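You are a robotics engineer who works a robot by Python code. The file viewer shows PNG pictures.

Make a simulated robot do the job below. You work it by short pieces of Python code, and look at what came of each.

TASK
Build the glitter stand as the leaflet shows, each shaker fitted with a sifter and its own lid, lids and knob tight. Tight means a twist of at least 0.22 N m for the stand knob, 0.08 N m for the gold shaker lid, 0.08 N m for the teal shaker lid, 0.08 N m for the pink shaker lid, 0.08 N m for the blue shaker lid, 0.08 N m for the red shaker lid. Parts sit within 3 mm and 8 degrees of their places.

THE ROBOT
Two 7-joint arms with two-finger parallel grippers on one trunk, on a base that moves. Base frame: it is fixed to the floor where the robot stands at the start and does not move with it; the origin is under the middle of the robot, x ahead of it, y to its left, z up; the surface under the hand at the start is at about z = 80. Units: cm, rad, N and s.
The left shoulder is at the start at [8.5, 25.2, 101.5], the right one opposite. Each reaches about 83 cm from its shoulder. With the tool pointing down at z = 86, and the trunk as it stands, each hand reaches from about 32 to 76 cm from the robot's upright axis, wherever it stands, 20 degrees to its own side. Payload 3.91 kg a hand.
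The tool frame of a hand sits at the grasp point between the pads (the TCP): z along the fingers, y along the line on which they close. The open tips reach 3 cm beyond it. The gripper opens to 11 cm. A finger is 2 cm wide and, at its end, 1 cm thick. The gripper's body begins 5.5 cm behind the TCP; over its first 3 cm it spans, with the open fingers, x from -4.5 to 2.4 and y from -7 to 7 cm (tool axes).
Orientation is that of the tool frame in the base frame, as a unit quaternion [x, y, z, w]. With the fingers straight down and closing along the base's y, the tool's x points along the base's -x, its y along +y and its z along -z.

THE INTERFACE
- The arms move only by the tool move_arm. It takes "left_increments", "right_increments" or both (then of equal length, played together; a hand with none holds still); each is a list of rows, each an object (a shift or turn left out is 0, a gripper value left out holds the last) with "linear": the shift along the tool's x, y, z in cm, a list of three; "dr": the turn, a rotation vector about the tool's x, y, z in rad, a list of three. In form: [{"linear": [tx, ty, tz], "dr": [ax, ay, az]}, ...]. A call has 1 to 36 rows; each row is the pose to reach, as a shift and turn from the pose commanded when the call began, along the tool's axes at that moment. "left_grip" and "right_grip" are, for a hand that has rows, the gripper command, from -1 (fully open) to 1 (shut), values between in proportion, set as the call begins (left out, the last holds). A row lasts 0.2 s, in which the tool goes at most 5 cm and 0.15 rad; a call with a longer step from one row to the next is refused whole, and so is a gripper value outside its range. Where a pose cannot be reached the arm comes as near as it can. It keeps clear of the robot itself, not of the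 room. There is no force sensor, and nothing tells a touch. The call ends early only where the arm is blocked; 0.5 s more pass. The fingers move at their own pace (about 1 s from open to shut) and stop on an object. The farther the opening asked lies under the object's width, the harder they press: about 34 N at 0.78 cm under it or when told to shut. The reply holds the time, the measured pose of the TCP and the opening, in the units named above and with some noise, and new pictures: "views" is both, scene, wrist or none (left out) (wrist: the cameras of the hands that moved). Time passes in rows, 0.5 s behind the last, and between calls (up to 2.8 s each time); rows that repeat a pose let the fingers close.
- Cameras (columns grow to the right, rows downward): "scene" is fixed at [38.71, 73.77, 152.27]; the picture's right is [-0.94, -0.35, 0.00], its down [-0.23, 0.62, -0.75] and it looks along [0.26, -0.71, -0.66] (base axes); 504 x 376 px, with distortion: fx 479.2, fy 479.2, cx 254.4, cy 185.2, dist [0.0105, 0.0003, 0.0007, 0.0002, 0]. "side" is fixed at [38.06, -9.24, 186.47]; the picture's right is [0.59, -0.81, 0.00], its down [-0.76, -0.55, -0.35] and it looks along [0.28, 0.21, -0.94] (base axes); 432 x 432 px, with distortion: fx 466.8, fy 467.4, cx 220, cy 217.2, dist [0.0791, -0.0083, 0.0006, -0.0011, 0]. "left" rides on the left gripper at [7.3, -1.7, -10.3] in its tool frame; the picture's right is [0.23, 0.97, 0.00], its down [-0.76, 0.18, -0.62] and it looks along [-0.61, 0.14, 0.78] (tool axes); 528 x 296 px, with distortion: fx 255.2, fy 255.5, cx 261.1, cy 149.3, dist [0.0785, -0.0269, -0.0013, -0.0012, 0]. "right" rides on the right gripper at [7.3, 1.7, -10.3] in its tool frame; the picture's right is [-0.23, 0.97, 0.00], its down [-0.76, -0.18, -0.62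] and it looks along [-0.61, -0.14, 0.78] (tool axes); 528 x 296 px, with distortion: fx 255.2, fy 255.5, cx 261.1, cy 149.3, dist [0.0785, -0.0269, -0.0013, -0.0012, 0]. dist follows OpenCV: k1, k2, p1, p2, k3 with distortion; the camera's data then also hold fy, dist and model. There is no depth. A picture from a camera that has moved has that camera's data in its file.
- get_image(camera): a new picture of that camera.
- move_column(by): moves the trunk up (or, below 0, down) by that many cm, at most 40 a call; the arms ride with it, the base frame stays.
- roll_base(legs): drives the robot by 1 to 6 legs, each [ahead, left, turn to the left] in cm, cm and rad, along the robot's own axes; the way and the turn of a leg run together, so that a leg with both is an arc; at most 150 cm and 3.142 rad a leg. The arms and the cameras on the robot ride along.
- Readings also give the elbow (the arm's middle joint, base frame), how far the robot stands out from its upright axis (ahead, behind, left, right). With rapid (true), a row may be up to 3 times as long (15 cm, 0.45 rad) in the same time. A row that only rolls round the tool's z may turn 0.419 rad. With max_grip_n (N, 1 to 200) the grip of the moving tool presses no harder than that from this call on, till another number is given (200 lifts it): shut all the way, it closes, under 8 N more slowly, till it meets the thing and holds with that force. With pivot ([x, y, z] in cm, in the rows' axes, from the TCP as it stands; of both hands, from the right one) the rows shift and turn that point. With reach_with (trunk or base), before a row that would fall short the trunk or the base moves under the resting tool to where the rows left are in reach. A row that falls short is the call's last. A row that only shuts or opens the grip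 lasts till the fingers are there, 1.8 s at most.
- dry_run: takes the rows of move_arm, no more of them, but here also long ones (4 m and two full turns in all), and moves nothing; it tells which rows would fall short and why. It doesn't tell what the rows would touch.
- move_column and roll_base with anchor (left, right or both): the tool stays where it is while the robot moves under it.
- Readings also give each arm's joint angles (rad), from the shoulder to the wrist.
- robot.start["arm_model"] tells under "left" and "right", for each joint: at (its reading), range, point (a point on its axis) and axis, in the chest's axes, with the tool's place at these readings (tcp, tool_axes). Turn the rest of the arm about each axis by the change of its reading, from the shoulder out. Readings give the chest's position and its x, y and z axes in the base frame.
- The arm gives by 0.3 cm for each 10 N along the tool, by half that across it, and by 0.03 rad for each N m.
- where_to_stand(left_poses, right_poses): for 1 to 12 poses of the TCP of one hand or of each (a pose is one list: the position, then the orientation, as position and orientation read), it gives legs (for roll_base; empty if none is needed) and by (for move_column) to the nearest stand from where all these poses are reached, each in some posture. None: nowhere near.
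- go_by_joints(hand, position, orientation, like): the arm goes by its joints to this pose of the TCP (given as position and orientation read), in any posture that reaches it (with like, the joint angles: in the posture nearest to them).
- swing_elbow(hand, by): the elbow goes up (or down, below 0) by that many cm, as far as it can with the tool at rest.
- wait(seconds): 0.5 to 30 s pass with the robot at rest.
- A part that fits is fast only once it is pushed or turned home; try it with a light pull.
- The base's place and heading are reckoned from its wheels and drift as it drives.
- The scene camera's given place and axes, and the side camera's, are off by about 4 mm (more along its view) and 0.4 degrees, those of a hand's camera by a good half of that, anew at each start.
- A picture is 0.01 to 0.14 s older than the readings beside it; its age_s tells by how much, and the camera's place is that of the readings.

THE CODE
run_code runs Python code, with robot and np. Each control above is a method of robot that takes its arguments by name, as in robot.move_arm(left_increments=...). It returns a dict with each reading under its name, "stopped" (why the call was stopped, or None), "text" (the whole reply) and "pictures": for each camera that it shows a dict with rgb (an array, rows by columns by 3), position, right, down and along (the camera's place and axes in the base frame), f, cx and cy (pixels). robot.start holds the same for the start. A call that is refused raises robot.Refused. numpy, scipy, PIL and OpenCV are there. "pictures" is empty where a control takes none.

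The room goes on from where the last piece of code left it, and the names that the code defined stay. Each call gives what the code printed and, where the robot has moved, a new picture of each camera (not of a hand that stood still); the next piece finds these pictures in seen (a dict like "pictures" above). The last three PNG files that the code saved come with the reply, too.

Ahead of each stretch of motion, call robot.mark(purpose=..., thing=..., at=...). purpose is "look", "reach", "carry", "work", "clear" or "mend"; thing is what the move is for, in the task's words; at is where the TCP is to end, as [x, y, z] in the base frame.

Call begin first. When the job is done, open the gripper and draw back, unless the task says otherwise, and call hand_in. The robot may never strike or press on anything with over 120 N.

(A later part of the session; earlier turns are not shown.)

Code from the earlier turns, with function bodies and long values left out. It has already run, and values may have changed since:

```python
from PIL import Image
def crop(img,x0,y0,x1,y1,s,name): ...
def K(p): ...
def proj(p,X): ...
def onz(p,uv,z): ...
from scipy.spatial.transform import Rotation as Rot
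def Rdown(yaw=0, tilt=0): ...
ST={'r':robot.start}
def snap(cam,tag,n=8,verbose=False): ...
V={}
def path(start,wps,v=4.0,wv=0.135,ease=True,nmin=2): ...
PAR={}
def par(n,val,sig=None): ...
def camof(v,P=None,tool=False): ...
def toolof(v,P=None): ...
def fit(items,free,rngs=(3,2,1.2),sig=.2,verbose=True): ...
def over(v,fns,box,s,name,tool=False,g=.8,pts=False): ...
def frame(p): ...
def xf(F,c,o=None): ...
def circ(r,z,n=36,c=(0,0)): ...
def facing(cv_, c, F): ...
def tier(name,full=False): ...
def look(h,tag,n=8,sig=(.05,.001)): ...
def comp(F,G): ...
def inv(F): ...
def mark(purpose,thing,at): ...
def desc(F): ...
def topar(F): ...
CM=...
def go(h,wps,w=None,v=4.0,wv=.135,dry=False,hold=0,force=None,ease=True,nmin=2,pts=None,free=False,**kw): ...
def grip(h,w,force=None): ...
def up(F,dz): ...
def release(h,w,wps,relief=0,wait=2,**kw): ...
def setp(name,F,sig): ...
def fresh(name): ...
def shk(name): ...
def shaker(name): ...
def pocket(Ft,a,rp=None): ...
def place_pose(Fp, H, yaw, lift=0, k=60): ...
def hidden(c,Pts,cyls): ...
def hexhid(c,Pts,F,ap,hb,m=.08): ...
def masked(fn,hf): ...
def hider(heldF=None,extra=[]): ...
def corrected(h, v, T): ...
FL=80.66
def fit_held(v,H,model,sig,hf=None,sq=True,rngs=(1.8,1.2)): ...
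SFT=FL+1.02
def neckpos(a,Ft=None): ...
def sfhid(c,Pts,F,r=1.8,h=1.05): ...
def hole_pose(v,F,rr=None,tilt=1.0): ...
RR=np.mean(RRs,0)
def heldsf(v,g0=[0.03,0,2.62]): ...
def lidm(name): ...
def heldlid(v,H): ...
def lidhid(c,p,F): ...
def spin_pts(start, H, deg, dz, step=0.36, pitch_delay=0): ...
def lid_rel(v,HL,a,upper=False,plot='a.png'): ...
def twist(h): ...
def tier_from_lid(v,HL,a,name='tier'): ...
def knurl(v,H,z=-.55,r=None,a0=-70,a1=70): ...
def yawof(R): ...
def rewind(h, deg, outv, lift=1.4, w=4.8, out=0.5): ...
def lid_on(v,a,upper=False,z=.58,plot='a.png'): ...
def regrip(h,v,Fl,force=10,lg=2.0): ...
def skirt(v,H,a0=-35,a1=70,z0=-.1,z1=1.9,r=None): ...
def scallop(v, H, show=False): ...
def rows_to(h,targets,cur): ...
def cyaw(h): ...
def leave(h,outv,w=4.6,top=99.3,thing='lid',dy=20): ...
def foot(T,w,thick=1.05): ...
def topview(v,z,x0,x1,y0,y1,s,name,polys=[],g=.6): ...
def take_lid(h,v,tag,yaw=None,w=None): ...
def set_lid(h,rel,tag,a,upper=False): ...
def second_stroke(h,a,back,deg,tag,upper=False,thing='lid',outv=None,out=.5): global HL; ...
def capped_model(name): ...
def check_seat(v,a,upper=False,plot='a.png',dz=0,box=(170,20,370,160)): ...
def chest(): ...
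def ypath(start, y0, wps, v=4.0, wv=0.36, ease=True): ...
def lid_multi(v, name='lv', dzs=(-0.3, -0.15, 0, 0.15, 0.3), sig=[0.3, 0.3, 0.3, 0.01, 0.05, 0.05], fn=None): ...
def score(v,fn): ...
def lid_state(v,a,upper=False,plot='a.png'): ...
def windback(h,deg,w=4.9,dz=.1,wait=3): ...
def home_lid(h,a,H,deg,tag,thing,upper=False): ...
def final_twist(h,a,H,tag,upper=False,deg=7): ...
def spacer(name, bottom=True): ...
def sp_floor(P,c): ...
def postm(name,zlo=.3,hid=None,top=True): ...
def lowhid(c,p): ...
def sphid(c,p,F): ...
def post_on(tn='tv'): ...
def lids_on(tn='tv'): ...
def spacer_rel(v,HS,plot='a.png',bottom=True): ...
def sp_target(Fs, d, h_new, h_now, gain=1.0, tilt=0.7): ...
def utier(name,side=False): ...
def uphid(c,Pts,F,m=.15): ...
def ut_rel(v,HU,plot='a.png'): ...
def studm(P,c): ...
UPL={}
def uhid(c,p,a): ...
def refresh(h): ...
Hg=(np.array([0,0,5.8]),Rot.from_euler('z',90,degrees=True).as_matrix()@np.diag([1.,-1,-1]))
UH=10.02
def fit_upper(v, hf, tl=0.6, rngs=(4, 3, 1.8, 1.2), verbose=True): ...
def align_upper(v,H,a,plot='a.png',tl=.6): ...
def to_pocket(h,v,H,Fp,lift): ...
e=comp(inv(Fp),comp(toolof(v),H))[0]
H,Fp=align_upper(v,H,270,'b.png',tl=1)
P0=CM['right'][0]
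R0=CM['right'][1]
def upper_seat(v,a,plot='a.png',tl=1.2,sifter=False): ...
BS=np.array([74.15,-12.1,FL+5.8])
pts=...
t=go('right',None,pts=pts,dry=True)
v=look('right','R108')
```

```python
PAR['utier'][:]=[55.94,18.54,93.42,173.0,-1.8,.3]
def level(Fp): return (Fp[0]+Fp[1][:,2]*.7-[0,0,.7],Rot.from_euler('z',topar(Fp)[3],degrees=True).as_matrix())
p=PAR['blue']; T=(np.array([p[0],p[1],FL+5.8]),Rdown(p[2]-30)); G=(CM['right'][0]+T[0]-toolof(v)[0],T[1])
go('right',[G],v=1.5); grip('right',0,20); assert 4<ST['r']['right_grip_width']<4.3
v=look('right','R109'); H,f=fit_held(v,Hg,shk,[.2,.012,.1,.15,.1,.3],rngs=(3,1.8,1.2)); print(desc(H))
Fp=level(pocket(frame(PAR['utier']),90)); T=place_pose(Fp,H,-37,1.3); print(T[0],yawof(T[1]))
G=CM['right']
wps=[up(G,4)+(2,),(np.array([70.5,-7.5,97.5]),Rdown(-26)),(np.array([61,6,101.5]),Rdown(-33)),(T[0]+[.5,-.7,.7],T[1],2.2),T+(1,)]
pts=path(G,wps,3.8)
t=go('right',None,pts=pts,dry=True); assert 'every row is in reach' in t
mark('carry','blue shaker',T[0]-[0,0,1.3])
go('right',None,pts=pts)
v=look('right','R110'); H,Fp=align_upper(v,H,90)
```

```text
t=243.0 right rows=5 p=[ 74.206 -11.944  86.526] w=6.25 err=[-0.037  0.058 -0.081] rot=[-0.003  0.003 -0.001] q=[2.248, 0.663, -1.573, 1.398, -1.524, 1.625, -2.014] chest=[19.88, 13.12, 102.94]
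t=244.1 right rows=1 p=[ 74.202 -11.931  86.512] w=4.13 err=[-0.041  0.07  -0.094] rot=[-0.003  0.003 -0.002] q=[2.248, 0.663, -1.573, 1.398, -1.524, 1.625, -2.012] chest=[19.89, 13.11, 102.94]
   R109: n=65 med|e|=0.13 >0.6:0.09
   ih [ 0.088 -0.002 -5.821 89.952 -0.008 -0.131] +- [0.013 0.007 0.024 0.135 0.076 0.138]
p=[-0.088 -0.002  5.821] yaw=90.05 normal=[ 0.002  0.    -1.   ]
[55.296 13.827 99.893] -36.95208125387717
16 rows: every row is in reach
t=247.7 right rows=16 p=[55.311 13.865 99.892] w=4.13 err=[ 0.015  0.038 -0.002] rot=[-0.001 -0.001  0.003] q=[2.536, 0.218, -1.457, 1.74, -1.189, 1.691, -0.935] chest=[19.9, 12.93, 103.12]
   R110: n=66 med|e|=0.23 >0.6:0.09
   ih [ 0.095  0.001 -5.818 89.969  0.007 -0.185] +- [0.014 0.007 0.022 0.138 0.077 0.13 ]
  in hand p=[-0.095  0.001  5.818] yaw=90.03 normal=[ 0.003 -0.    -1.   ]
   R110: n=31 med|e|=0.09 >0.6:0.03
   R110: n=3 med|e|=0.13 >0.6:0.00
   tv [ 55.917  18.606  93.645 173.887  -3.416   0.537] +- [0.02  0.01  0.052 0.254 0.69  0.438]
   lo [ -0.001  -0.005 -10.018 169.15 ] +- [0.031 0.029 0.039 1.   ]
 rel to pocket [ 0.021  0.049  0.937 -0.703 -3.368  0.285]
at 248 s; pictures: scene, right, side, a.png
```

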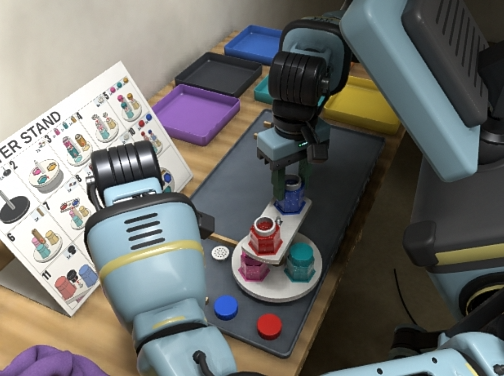

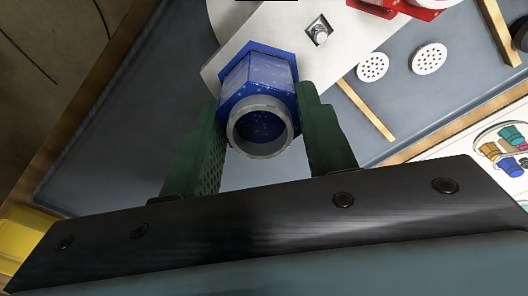

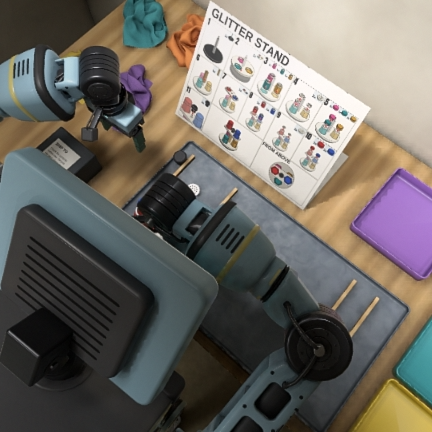

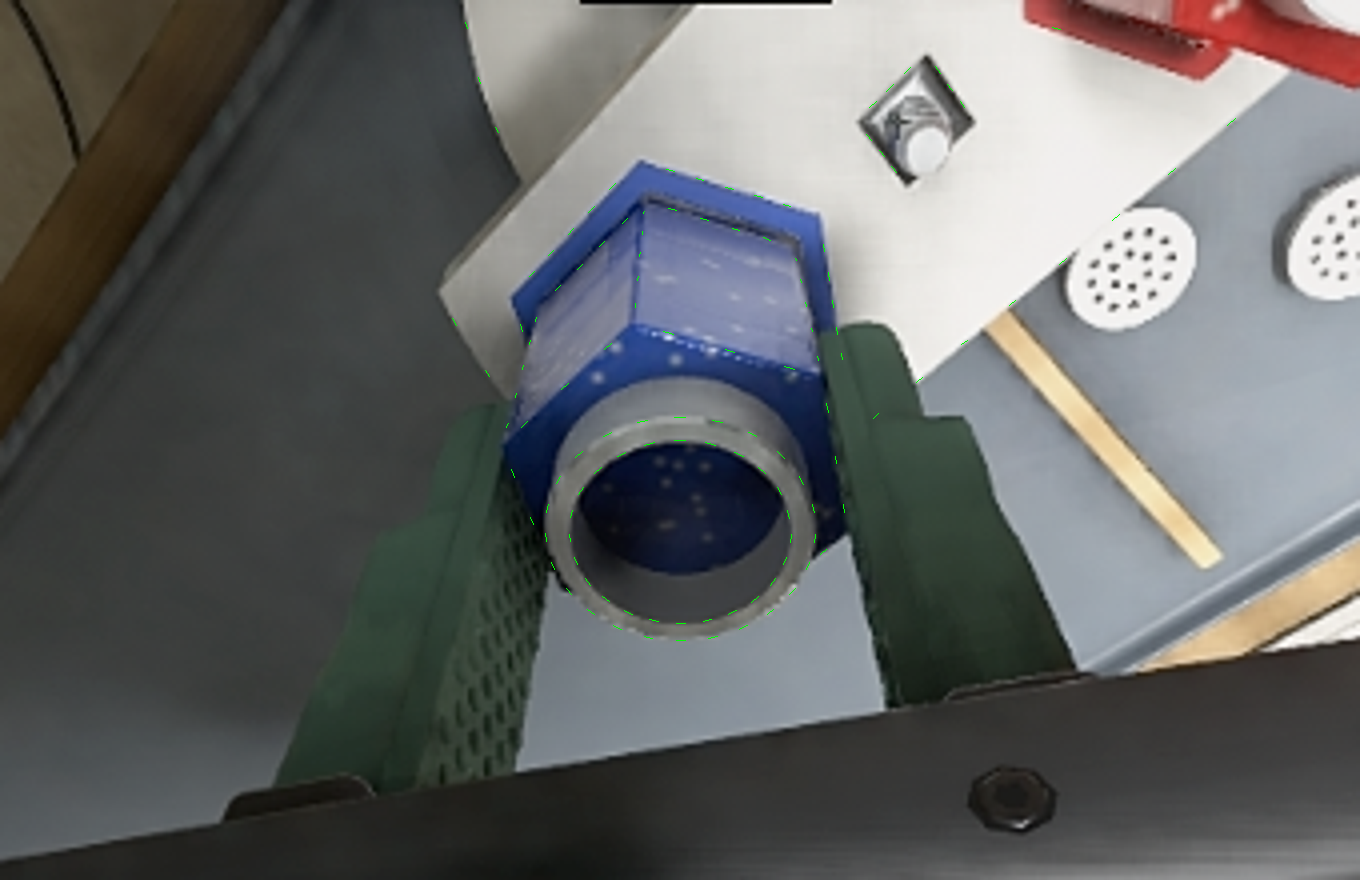

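```python
keep=PAR['tv'].copy()
def scene_upper(tag,plot='b.png',extra=lambda c,p:np.zeros(len(p),bool),init=None):
    sc=snap('scene',tag,10); sc['mask']=np.zeros(sc['rgb'].shape[:2],bool); sc['bmask']=sc['mask']
    par('us',PAR['utier'] if init is None else init,[.5,.5,.3,3,4,2]); par('ls',PAR['tier'],[.5,.5,.2,2,.05,.05])
    def hu(c,p):
        h=extra(c,p)
        for b in (270,90): h|=hexhid(c,p,pocket(frame(PAR['us']),b),2.1,4.5,.25)
        return h
    fu=masked(utier('us',True),hu); fl=masked(tier('ls'),lambda c,p:hider()(c,p)|uphid(c,p,frame(PAR['us']),.3)|hu(c,p))
    fit([(sc,fu),(sc,fl)],['us','ls'],(3,1.8,1.2)); print('upper-lower',PAR['us'][:3]-PAR['ls'][:3])
    if plot: over(sc,[fu,fl],(215,160,335,310),6,plot)
    return sc
sc=scene_upper('scene110',init=keep)
```

```text
scene110: n=66 med|e|=0.11 >0.6:0.05
   scene110: n=49 med|e|=0.08 >0.6:0.00
   us [ 55.865  18.608  93.588 173.272  -4.766   0.909] +- [0.059 0.192 0.21  0.222 0.457 0.684]
   ls [ 55.899  18.409  83.377 169.38   -0.001   0.001] +- [0.031 0.091 0.115 0.289 0.05  0.05 ]
upper-lower [-0.034  0.199 10.21 ]
at 248 s; pictures: b.png
```

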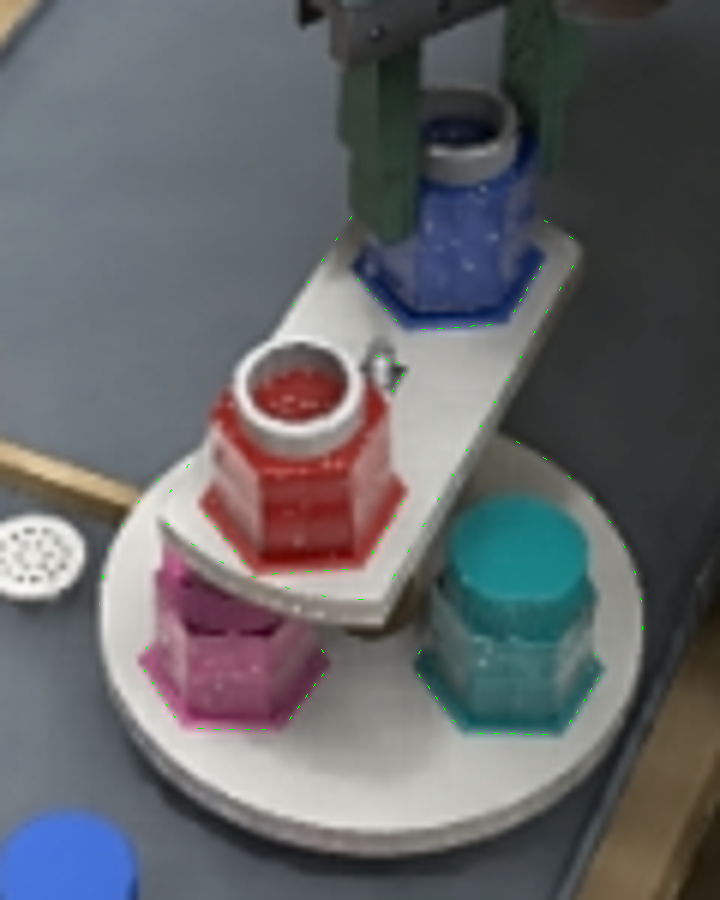

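```python
PAR['utier'][:]=[55.92,18.62,93.55,173.4,-4.2,.6]
v=look('right','R111'); H,Fp=align_upper(v,H,90,tl=.4)
Fh=comp(toolof(v),H); rim=Fp[0]+Fp[1][:,2]*.75; off=Fh[0]-rim; print('bottom-rim',off)
assert np.hypot(*off[:2])<.15
P0=CM['right'][0]; R1=Rot.from_euler('z',.4,degrees=True).as_matrix()@CM['right'][1]
dz=Fh[0][2]-(93.40-.75); print(dz)
go('right',[(P0-[off[0],off[1],.12],R1,.12),(P0-[off[0],off[1]+.02,.7],R1,.2),(P0-[off[0],off[1]+.07,dz],R1,.25)],ease=False)
PAR['utier'][:]=[55.92,18.55,93.42,173.2,-.8,.2]
v=look('right','R112'); H,Fp=align_upper(v,H,90,tl=1)
sc=scene_upper('scene112')
```

```text
R111: n=65 med|e|=0.22 >0.6:0.09
   ih [ 0.097  0.001 -5.817 89.969  0.01  -0.217] +- [0.014 0.007 0.022 0.138 0.077 0.129]
  in hand p=[-0.097  0.001  5.817] yaw=90.03 normal=[ 0.004 -0.    -1.   ]
   R111: n=33 med|e|=0.10 >0.6:0.00
   R111: n=3 med|e|=0.21 >0.6:0.00
   tv [ 55.961  18.587  93.548 173.356  -4.618   0.593] +- [0.011 0.008 0.034 0.15  0.494 0.358]
   lo [ -0.015  -0.02  -10.013 169.15 ] +- [0.03  0.029 0.039 1.   ]
 rel to pocket [ 0.02   0.046  0.934 -0.175 -4.557  0.2  ]
bottom-rim [-0.024 -0.029  0.187]
1.4241551787496576
t=249.4 right rows=7 p=[55.335 13.884 98.486] w=4.15 err=[0.015 0.098 0.017] rot=[-0.002 -0.    -0.004] q=[2.515, 0.223, -1.471, 1.761, -1.21, 1.674, -0.927] chest=[19.89, 12.93, 103.12]
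   R112: n=62 med|e|=0.23 >0.6:0.13
   ih [ 0.1   -0.    -5.821 89.961  0.01  -0.23 ] +- [0.017 0.008 0.022 0.14  0.078 0.14 ]
  in hand p=[-0.1   -0.     5.821] yaw=90.04 normal=[ 0.004 -0.    -1.   ]
   R112: n=28 med|e|=0.14 >0.6:0.04
   R112: n=3 med|e|=0.08 >0.6:0.00
   tv [ 55.922  18.549  93.39  173.626   0.362  -0.232] +- [0.024 0.013 0.058 0.295 0.825 0.622]
   lo [  0.008   0.011 -10.024 169.15 ] +- [0.031 0.029 0.039 1.   ]
 rel to pocket [-0.009 -0.03   0.108 -0.46   0.559 -0.079]
   scene112: n=63 med|e|=0.12 >0.6:0.03
   scene112: n=49 med|e|=0.08 >0.6:0.00
   us [ 55.853  18.458  93.428 173.328   0.163  -0.046] +- [0.06  0.193 0.21  0.229 0.402 0.645]
   ls [ 55.899  18.407  83.376 169.364  -0.001   0.001] +- [0.031 0.091 0.115 0.293 0.05  0.05 ]
upper-lower [-0.046  0.05  10.052]
at 249 s; pictures: scene, right, side, a.png, b.png
```

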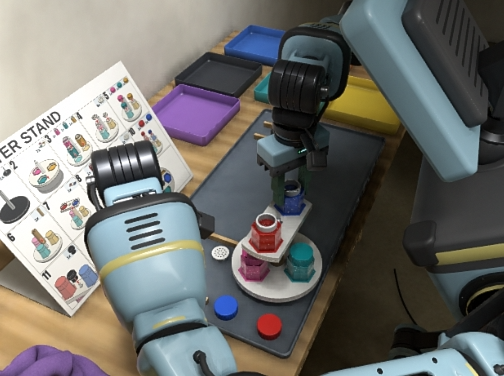

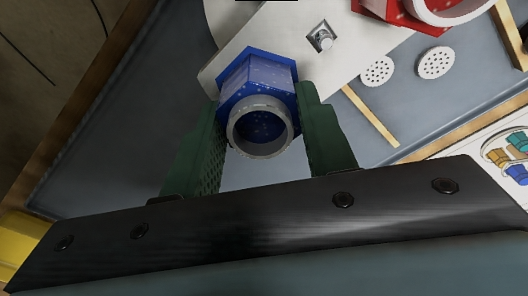

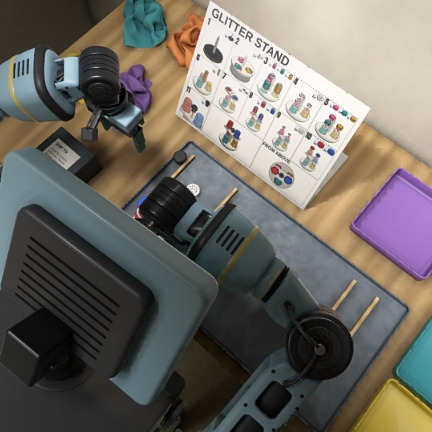

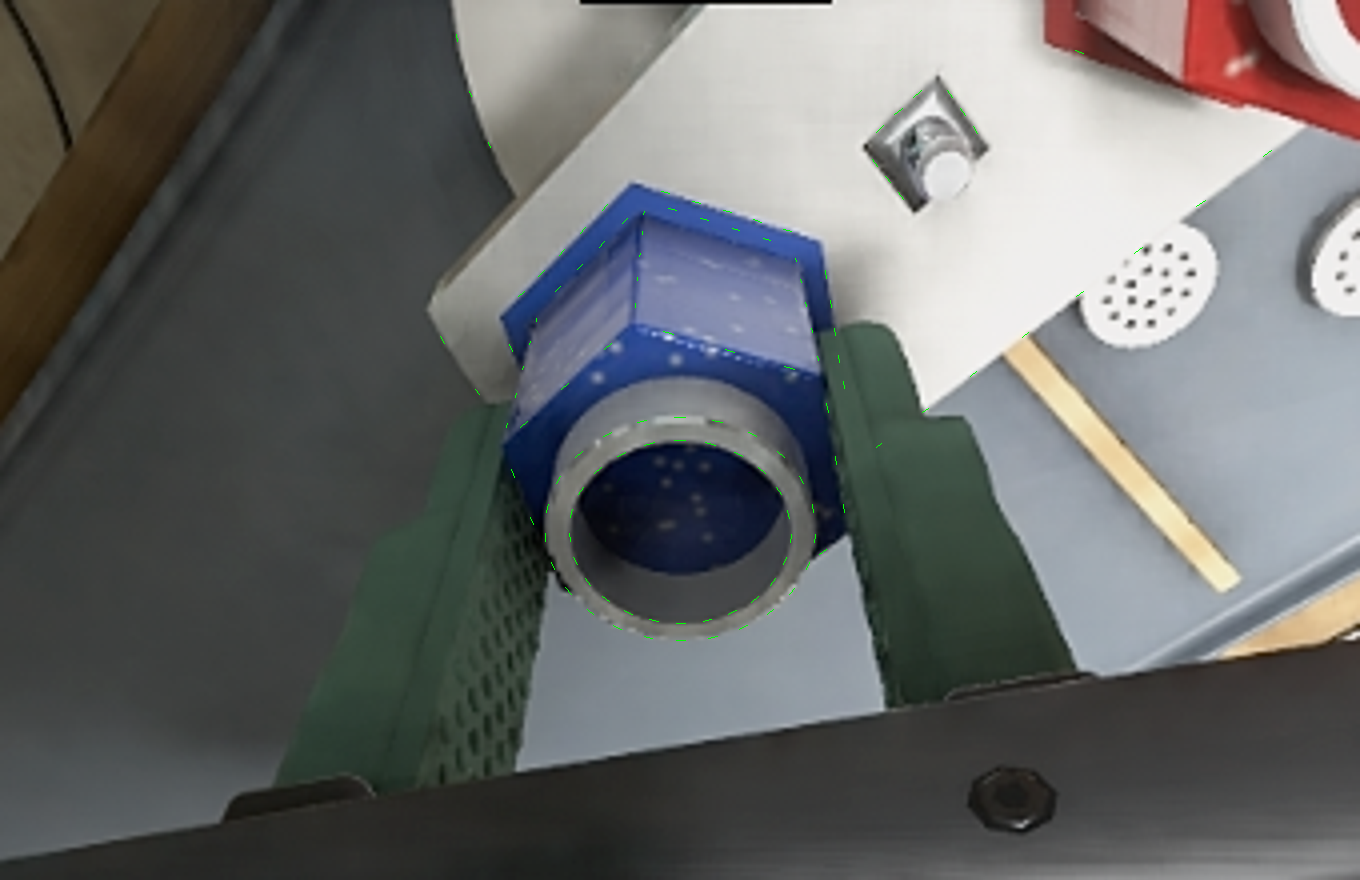

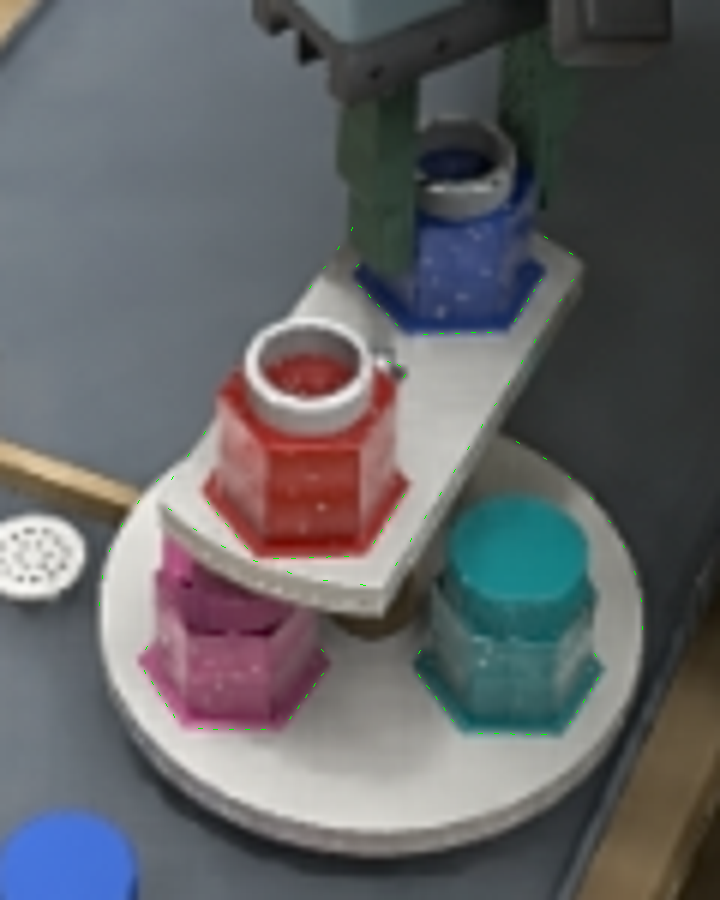

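```python
UPL['blue']=90; PAR['utier'][:]=[55.92,18.55,93.39,173.4,0,0]
P0=CM['right'][0]; R0=CM['right'][1]
mark('clear','blue shaker',P0+[0,0,4.6])
release('right',6.0,[(P0+[0,0,4.6],R0,1.6)],relief=-.03,wait=3)
v=look('right','R113'); upper_seat(v,90,'b.png')
c=camof(v)
SF=[]
for g in([66.9,18.8],[71.2,23.3]):
    print(proj(c,np.array([[*g,81.7]])))
Image.fromarray(v['rgb']).resize((1056,592),Image.LANCZOS).save('a.png')
print(SFT)
```

```text
t=251.6 right rows=8 p=[ 55.269  13.879 102.919] w=6.04 err=[-0.051  0.093 -0.15 ] rot=[-0.002 -0.001 -0.005] q=[2.59, 0.208, -1.429, 1.682, -1.136, 1.737, -0.958] chest=[19.78, 13.03, 103.07]
   R113: n=26 med|e|=0.15 >0.6:0.00
   R113: n=4 med|e|=0.11 >0.6:0.00
   tv [ 55.873  18.481  93.457 173.897   0.994  -0.438] +- [0.027 0.015 0.079 0.315 0.937 0.828]
   lo [  0.007   0.009 -10.022 169.15 ] +- [0.026 0.031 0.037 1.   ]
   R113: n=72 med|e|=0.16 >0.6:0.10
   cs [ 55.366  13.739  92.684 172.791  -0.271  -0.025] +- [0.028 0.034 0.037 0.476 0.338 0.305]
  shaker rel to pocket [ 0.004 -0.011  0.064 -1.105  1.301 -0.276]
[[360.124  58.605]]
[[414.993  51.601]]
81.67999999999999
at 252 s; pictures: scene, right, side, b.png, a.png
```

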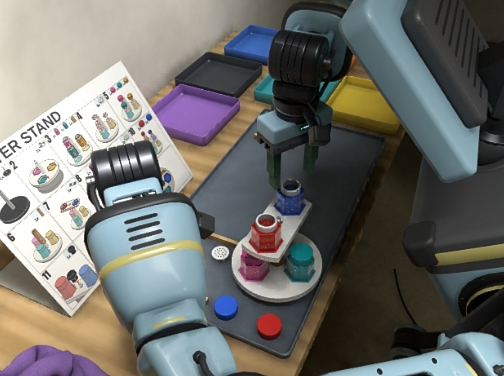

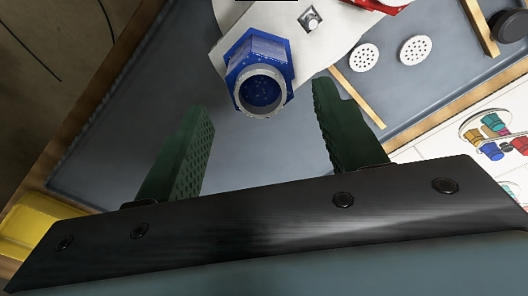

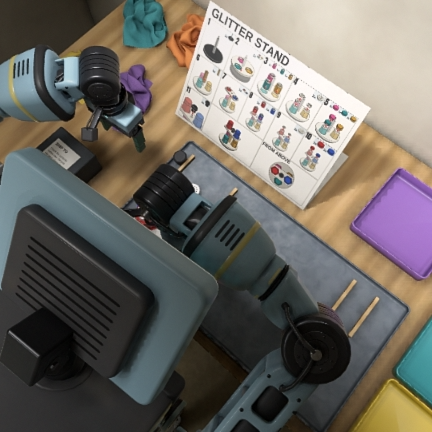

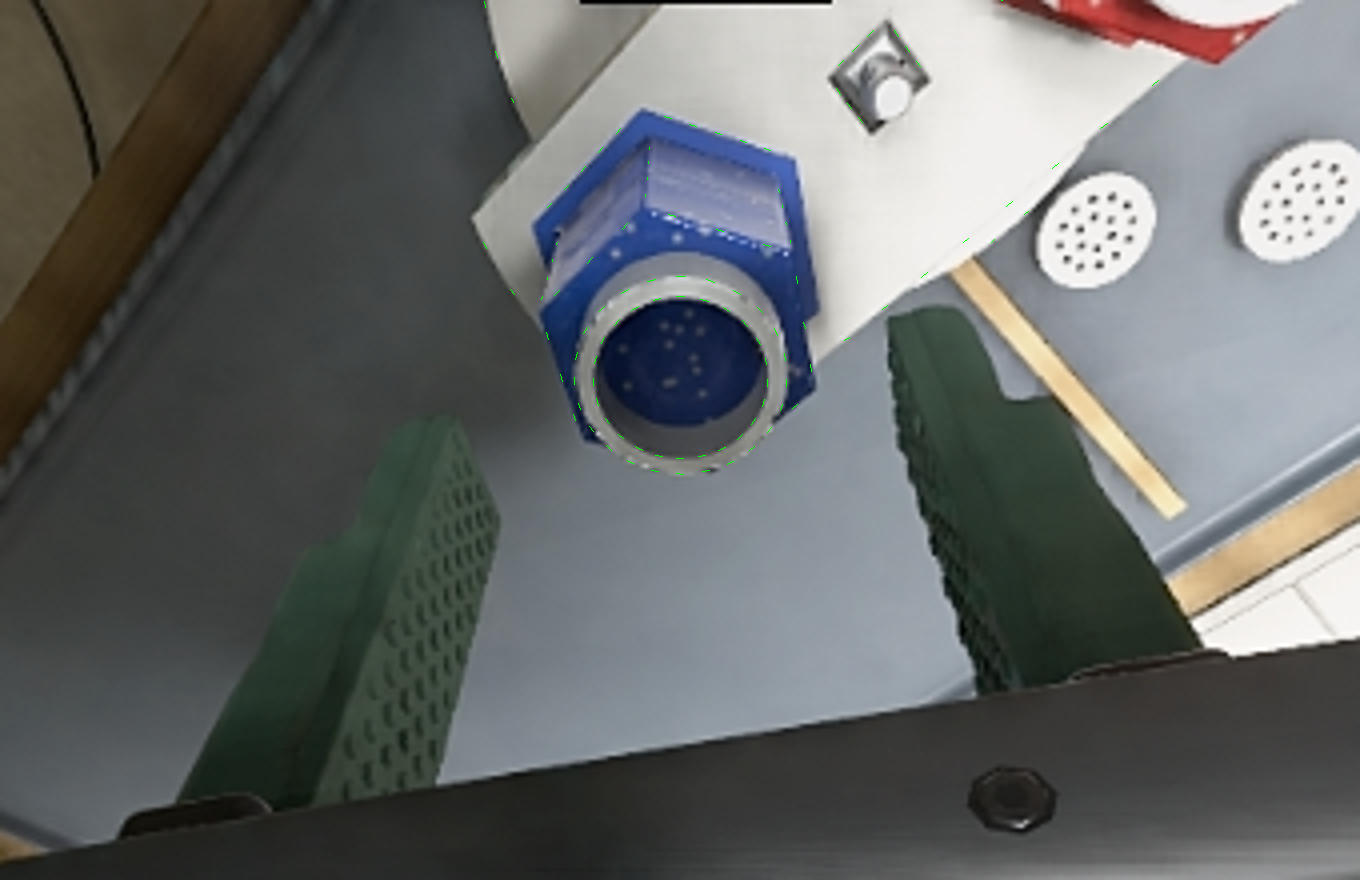

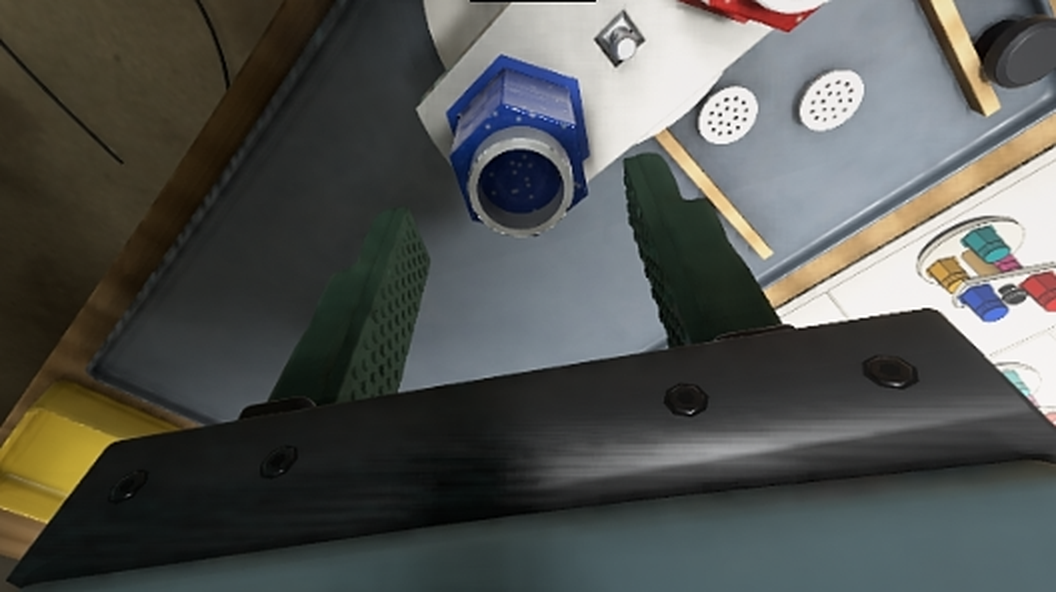

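```python
SA=onz(c,np.array([[364,57.3]]),SFT)[0]; SB=onz(c,np.array([[415.3,50]]),SFT)[0]; print(SA,SB)
ring=circ(8.39,0,90)[0]+[55.9,18.55,0]
topview(V['R113'],81.75,61,79,10,30,45,'a.png',foot((SA+[0,0,2.67],Rdown(-160)),4.4)+foot((SB+[0,0,2.67],Rdown(-160)),4.4)+[ring],g=.9)
YS=-160
pts=ypath(CM['right'],cyaw('right'),[([62,16.5,103.5],-95),([66.8,19,100],-150),(SA+[0,0,2.67+3.2],YS,2.2)],wv=.25)
for p,R in pts: print(p,round(yawof(R)))
t=go('right',None,pts=pts,dry=True)
```

```text
[67.14  19.184 81.68 ] [71.069 23.419 81.68 ]
[ 55.925  14.009 103.166] -41
[ 57.272  14.518 103.331] -52
[ 58.878  15.152 103.446] -66
[ 60.39   15.782 103.492] -79
[ 61.802  16.409 103.5  ] -93
[ 63.25   17.111 103.267] -108
[ 64.78   17.906 102.516] -125
[ 66.062  18.596 101.437] -140
[ 66.761  18.979 100.227] -149
[66.887 19.047 98.918] -152
[66.977 19.095 97.283] -155
[67.047 19.133 95.343] -157
[67.097 19.16  93.125] -159
[67.128 19.177 90.658] -160
[67.139 19.183 88.524] -160
[67.14  19.184 87.55 ] -160
16 rows: every row is in reach
at 252 s; pictures: scene, side, a.png
```

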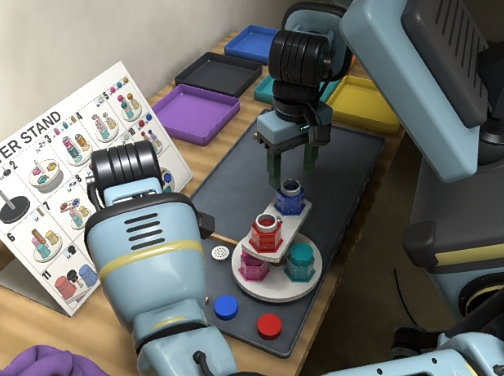

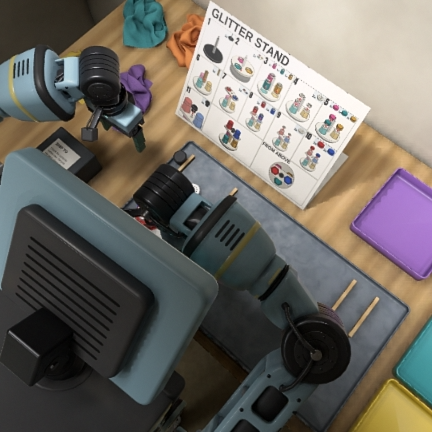

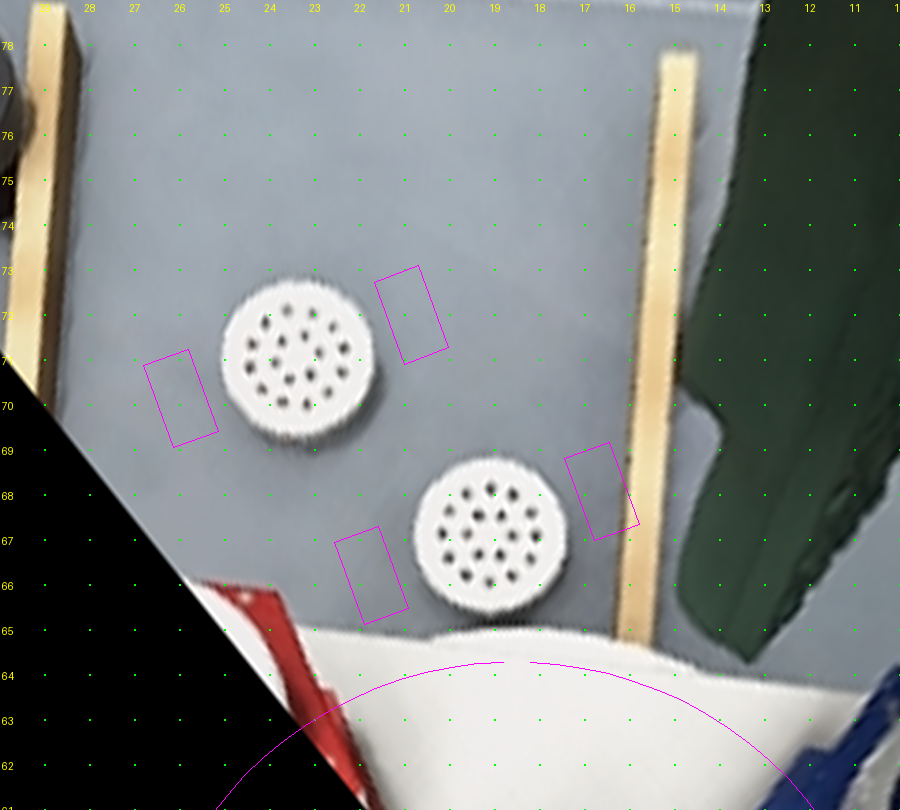

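```python
YS=-134; OFF=np.array([.45*np.cos(np.radians(46)),.45*np.sin(np.radians(46)),0])
GA=SA+OFF+[0,0,2.67]
pts=ypath(CM['right'],cyaw('right'),[([62.5,16.8,103.3],-88),([67.2,19.3,99.5],-128),(GA+[0,0,3.0],YS,2.4)],wv=.25)
t=go('right',None,pts=pts,dry=True); assert 'every row is in reach' in t
mark('reach','sifter',GA)
go('right',None,pts=pts,w=4.25,rapid=True)
v=look('right','R114')
Fs,_=hole_pose(v,(SA,np.eye(3)),RR,.1); Fs,_=hole_pose(v,Fs,RR,.1)
topview(v,81.9,61,75,12,27,60,'a.png',foot((Fs[0]+OFF+[0,0,2.67],Rdown(YS)),4.25)+[ring],g=.8)
```

```text
13 rows: every row is in reach
t=254.6 right rows=13 p=[67.313 19.646 87.231] w=4.24 err=[-0.14   0.138 -0.119] rot=[-0.003  0.002  0.002] q=[2.442, -0.045, -1.833, 1.213, -1.223, 1.421, 0.391] chest=[19.76, 13.19, 102.99]
  holes n=18 rms=0.074 [67.049 19.231 81.639  0.025  0.017] 
  holes n=18 rms=0.074 [67.049 19.231 81.639  0.024  0.017]
at 255 s; pictures: scene, right, side, a.png
```

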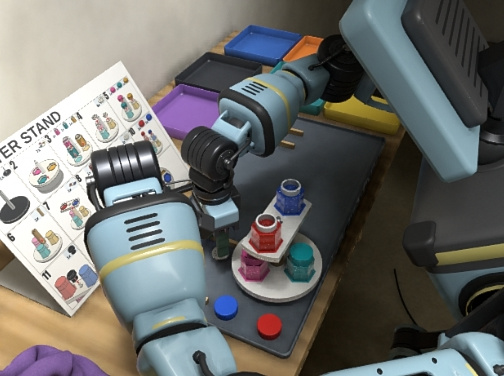

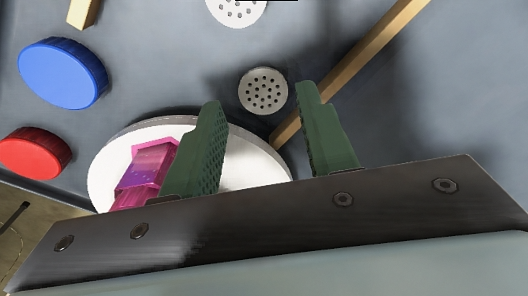

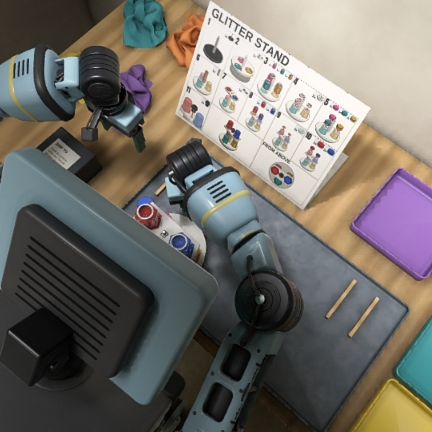

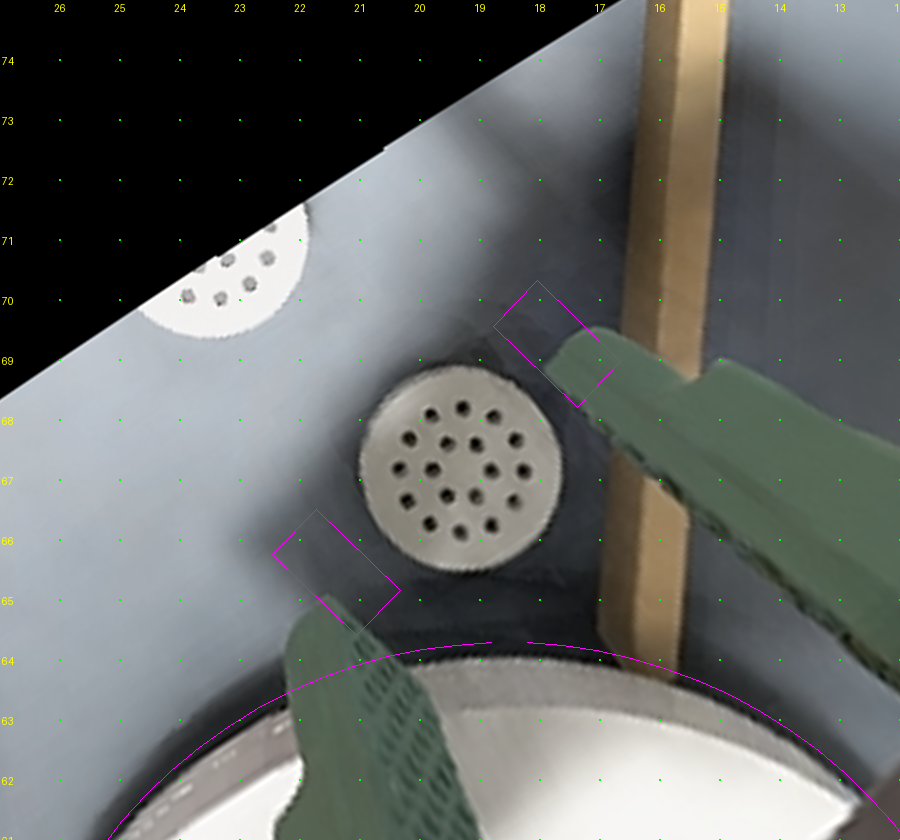

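```python
def down_sf(h,v,Fs,off,tag,ov=.36):
    T=Fs[0]+off+[0,0,3-ov]; G=(CM[h][0]+T-toolof(v)[0],CM[h][1])
    go(h,[G],v=1.0)
    v=look(h,tag); F,_=hole_pose(v,Fs,RR,.1); F,_=hole_pose(v,F,RR,.1); H=comp(inv(toolof(v)),F); print(' in tool',H[0]); return H
H=down_sf('right',v,Fs,OFF,'R115')
assert 2.45<H[0][2]<2.76 and abs(H[0][1])<.3 and abs(H[0][0])<.65
grip('right',0,12); assert 3.1<ST['r']['right_grip_width']<3.5
v=look('right','R116'); HF,_=heldsf(v,[H[0][0],0,H[0][2]])
crop(v['rgb'],190,50,340,170,6,'a.png')
```

```text
t=255.9 right rows=5 p=[67.458 19.576 84.308] w=4.24 err=[-0.043  0.16  -0.09 ] rot=[-0.002  0.     0.002] q=[2.396, -0.045, -1.859, 1.222, -1.258, 1.377, 0.398] chest=[19.75, 13.18, 102.99]
  holes n=18 rms=0.083 [67.069 19.282 81.619  0.02   0.006] 
  holes n=18 rms=0.083 [67.069 19.282 81.619  0.02   0.006] 
 in tool [-0.479 -0.079  2.69 ]
t=257.2 right rows=1 p=[67.455 19.576 84.298] w=3.22 err=[-0.046  0.16  -0.1  ] rot=[-0.002  0.     0.002] q=[2.396, -0.045, -1.859, 1.222, -1.258, 1.377, 0.398] chest=[19.75, 13.19, 102.99]
  holes n=18 rms=0.113 [67.092 19.216 81.574  0.322  0.809] 
 sifter in tool [-0.508 -0.015  2.724] [ 0.004  0.015 -1.   ]
at 257 s; pictures: scene, right, side, a.png
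```

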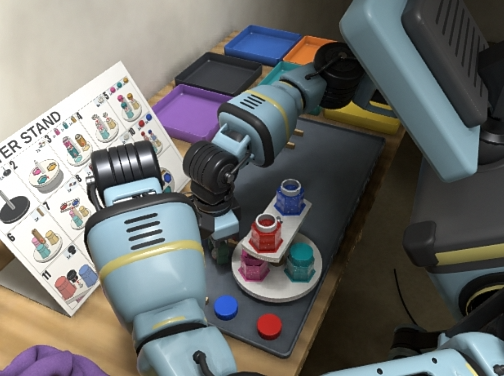

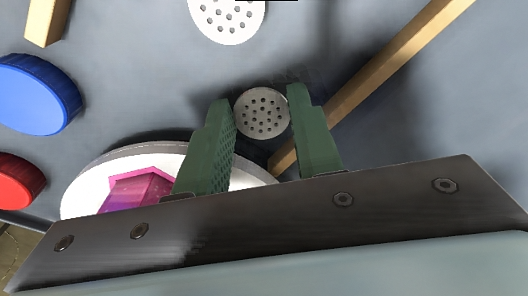

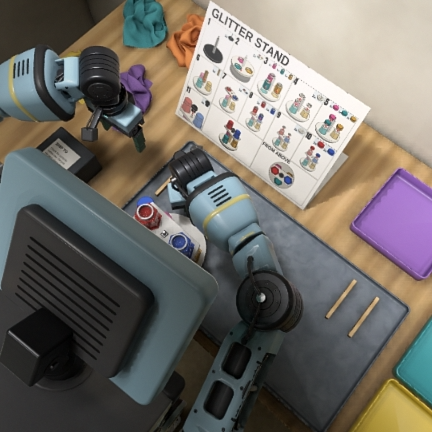

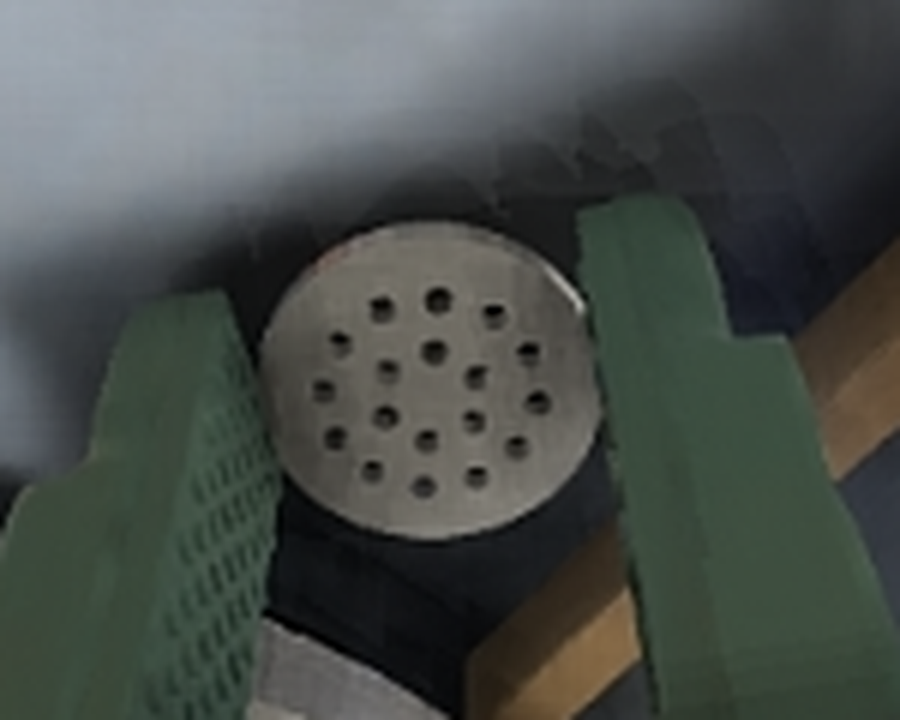

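```python
def neck_up(v,a,hf,plot='a.png',sifter=False,tl=.6,box=(130,0,400,200)):
    Fg=pocket(frame(PAR['utier']),a)
    hh=lambda c,p:hf(c,p)|hexhid(c,p,Fg,2.1,4.5,.3)|uhid(c,p,a)
    fn,fl=fit_upper(v,hh,tl,verbose=False)
    par('so',[0]*6,[.04,.04,.04,1.5,.5,.5])
    Fsh=lambda P: comp(up(pocket(frame(P['tv']),a),.05),frame(P['so']))
    def sm(P,c):
        F=Fsh(P); o=shk('_')({**P,'_':topar(F)},c); o=o[:6]+o[7:]
        for k in o[:6]: k[2]['vis']=k[2]['vis']&(k[0][:,2]>F[0][2]+.9)
        k=xf(F,circ(P['shdim'][1],P['shdim'][4],24)); k[2]['vis']=facing(k,c,F)>.15; o.append(k)
        return o[:7]+o[9:] if sifter else o
    fs=masked(sm,lambda c,p:hf(c,p)|uhid(c,p,a))
    fit([(v,fn),(v,fl),(v,fs)],['tv','lo','so'],(2.5,1.8,1.2))
    if plot: over(v,[fn,fl,fs],box,5,plot)
    return comp(Fsh(PAR),(np.array([0,0,PAR['shdim'][0]]),np.eye(3)))
def sf_rel(v,HF,a,plot='a.png'):
    HF,Fs=heldsf(v,HF[0]); Nk=neck_up(v,a,lambda c,p:sfhid(c,p,Fs),plot); rel=Fs[0]-Nk[0]; print('rel',rel,'neck tilt',topar(Nk)[4:]); return rel,HF
N=neckpos(90,frame(PAR['utier'])); T=N+[0,0,1.5]-Rdown(YS)@HF[0]; print(N,T)
P0=CM['right'][0]
pts=ypath(CM['right'],YS,[(P0+[0,0,3],YS,1.5),(P0+[-.2,0,11],YS),([64,17.8,102.3],YS),(T+[1.2,.5,.9],YS,2.5),(T,YS,1)],v=3.6,wv=.14)
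for p,R in pts: print(p)
t=go('right',None,pts=pts,dry=True); assert 'every row is in reach' in t
mark('carry','sifter for the blue shaker',T-[0,0,1.2])
go('right',None,pts=pts)
v=look('right','R117'); rel,HF=sf_rel(v,HF,90)
```

```text
[55.369 13.788 98.22 ] [ 55.732  14.143 102.445]
[67.501 19.416 84.65 ]
[67.501 19.416 85.713]
[67.501 19.416 87.651]
[67.45  19.416 90.976]
[67.325 19.416 94.887]
[66.512 19.05  98.62 ]
[ 64.671  18.125 101.816]
[ 62.645  17.173 102.665]
[ 60.055  16.01  103.087]
[ 57.735  14.989 103.312]
[ 56.47   14.447 103.247]
[ 55.868  14.195 102.738]
[ 55.732  14.143 102.445]
13 rows: every row is in reach
t=260.1 right rows=13 p=[ 55.624  14.397 102.443] w=3.22 err=[-0.108  0.254 -0.002] rot=[-0.001  0.     0.002] q=[2.705, 0.204, -1.588, 1.67, -1.047, 1.611, 0.667] chest=[19.76, 13.19, 103.03]
  holes n=18 rms=0.100 [55.261 14.041 99.745  0.449  0.129] 
 sifter in tool [-0.505 -0.017  2.699] [-0.005  0.008 -1.   ]
   R117: n=31 med|e|=0.08 >0.6:0.00
   R117: n=23 med|e|=0.13 >0.6:0.17
   R117: n=31 med|e|=0.17 >0.6:0.29
   tv [ 55.786  18.689  93.454 173.275   0.145  -0.138] +- [0.02  0.009 0.043 0.232 0.517 0.4  ]
   lo [ -0.      0.024 -10.027 168.75 ] +- [0.019 0.019 0.033 0.266]
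   so [-0.002 -0.015  0.     1.913  0.007  0.199] +- [0.026 0.026 0.038 0.539 0.404 0.386]
rel [0.064 0.106 1.474] neck tilt [ 0.114 -0.335]
at 260 s; pictures: scene, right, side, a.png
```

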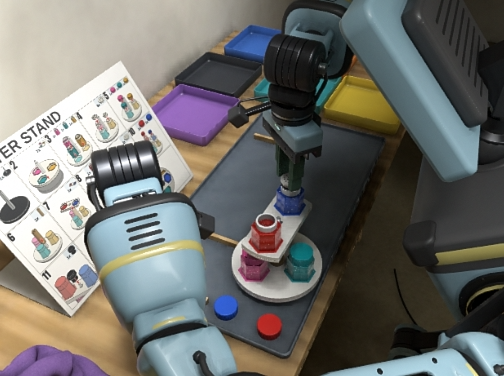

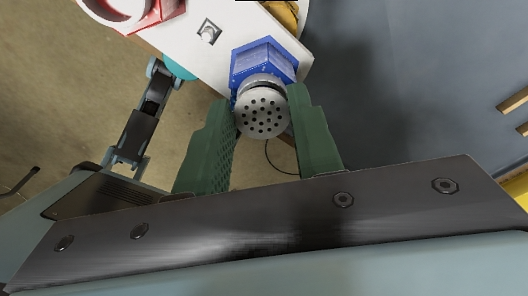

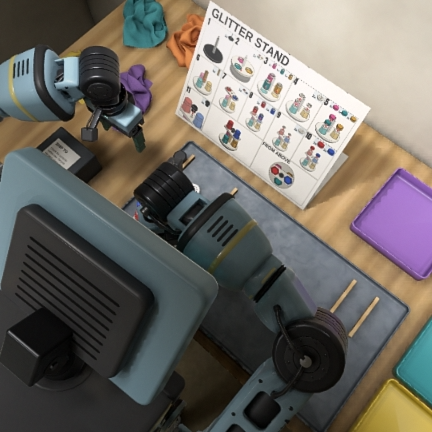

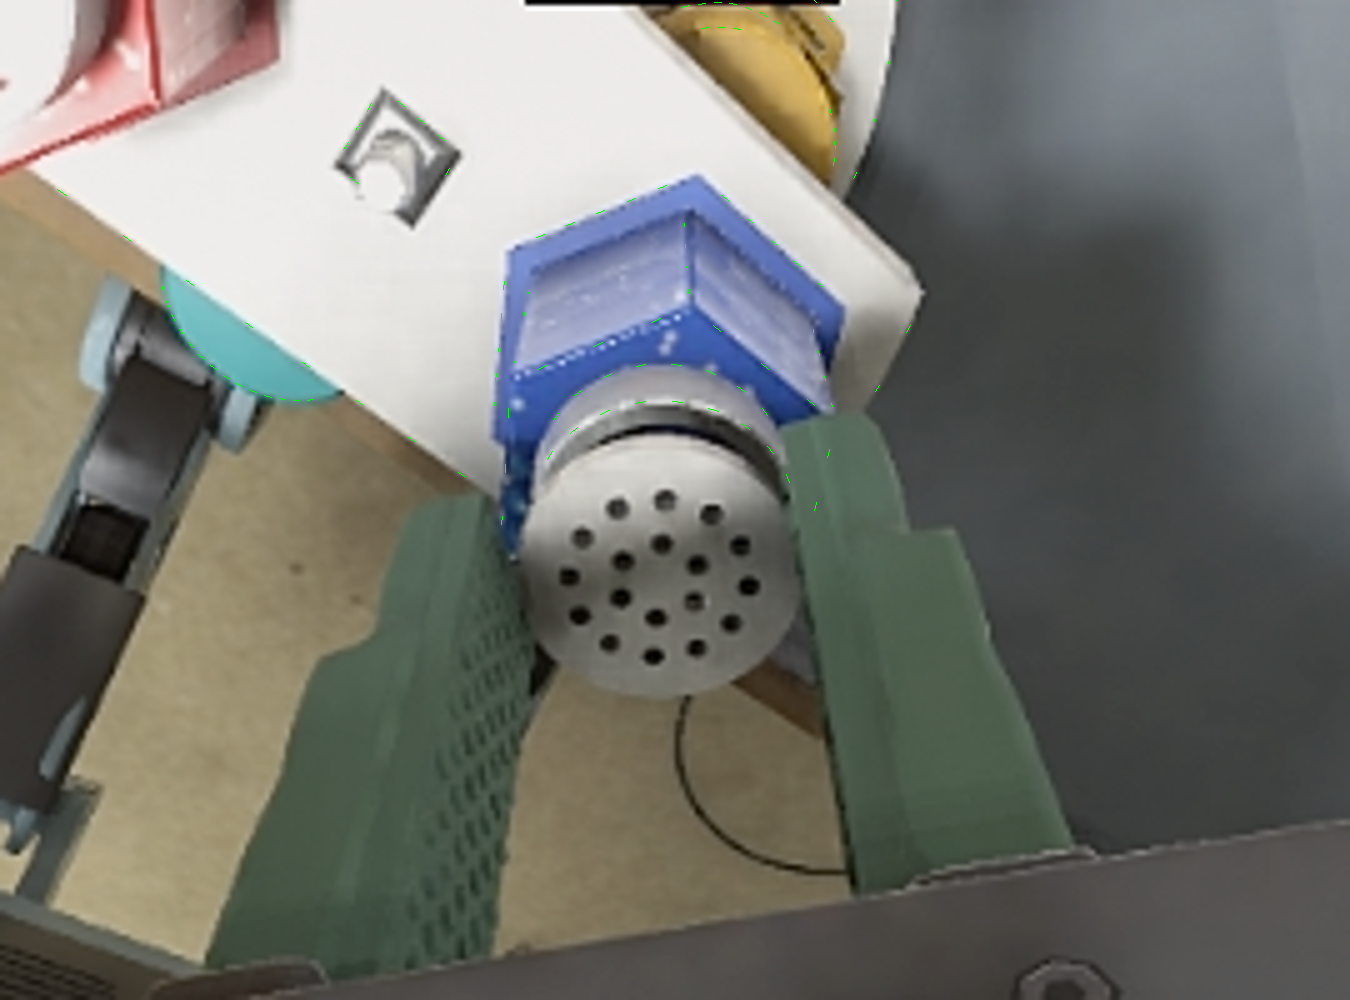

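```python
def put_sifter(h,a,rel,HF,tag):
    if np.hypot(*rel[:2])>.06:
        go(h,[(CM[h][0]-[rel[0]*.85,rel[1]*.85,rel[2]-1.22],CM[h][1])],v=.2,ease=False)
        v=look(h,tag+'a'); rel,HF=sf_rel(v,HF,a)
    assert np.hypot(*rel[:2])<.09
    P0=CM[h][0]; o=np.array([rel[0],rel[1],0])*.85
    go(h,[(P0-o-[0,0,rel[2]-1.08],CM[h][1],.15),(P0-o-[0,0,rel[2]-.31],CM[h][1],.22)],ease=False)
    v=look(h,tag+'b'); return sf_rel(v,HF,a,'b.png')
rel,HF=put_sifter('right',90,rel,HF,'R118')
```

```text
t=261.0 right rows=2 p=[ 55.613  14.142 102.076] w=3.22 err=[-0.065  0.089 -0.115] rot=[-0.002  0.001  0.002] q=[2.702, 0.209, -1.59, 1.684, -1.049, 1.606, 0.672] chest=[19.74, 13.19, 103.03]
  holes n=18 rms=0.112 [55.253 13.785 99.384  0.577  0.291] 
 sifter in tool [-0.502 -0.016  2.693] [-0.006  0.012 -1.   ]
   R118a: n=30 med|e|=0.11 >0.6:0.00
   R118a: n=21 med|e|=0.22 >0.6:0.05
   R118a: n=35 med|e|=0.26 >0.6:0.23
   tv [ 55.874  18.576  93.369 173.399  -0.422  -0.078] +- [0.021 0.01  0.045 0.239 0.524 0.399]
   lo [  0.009   0.022 -10.026 168.783] +- [0.022 0.025 0.034 0.434]
   so [0.007 0.002 0.006 1.517 0.144 0.156] +- [0.027 0.025 0.038 0.547 0.407 0.388]
rel [-0.044 -0.08   1.145] neck tilt [-0.583 -0.216]
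Traceback (most recent call last):
  File "code151", line 10, in <module>
    rel,HF=put_sifter('right',90,rel,HF,'R118')
           ~~~~~~~~~~^^^^^^^^^^^^^^^^^^^^^^^^^^
  File "code151", line 6, in put_sifter
    assert np.hypot(*rel[:2])<.09
           ^^^^^^^^^^^^^^^^^^^^^^
AssertionError
at 261 s; pictures: scene, side, a.png
```

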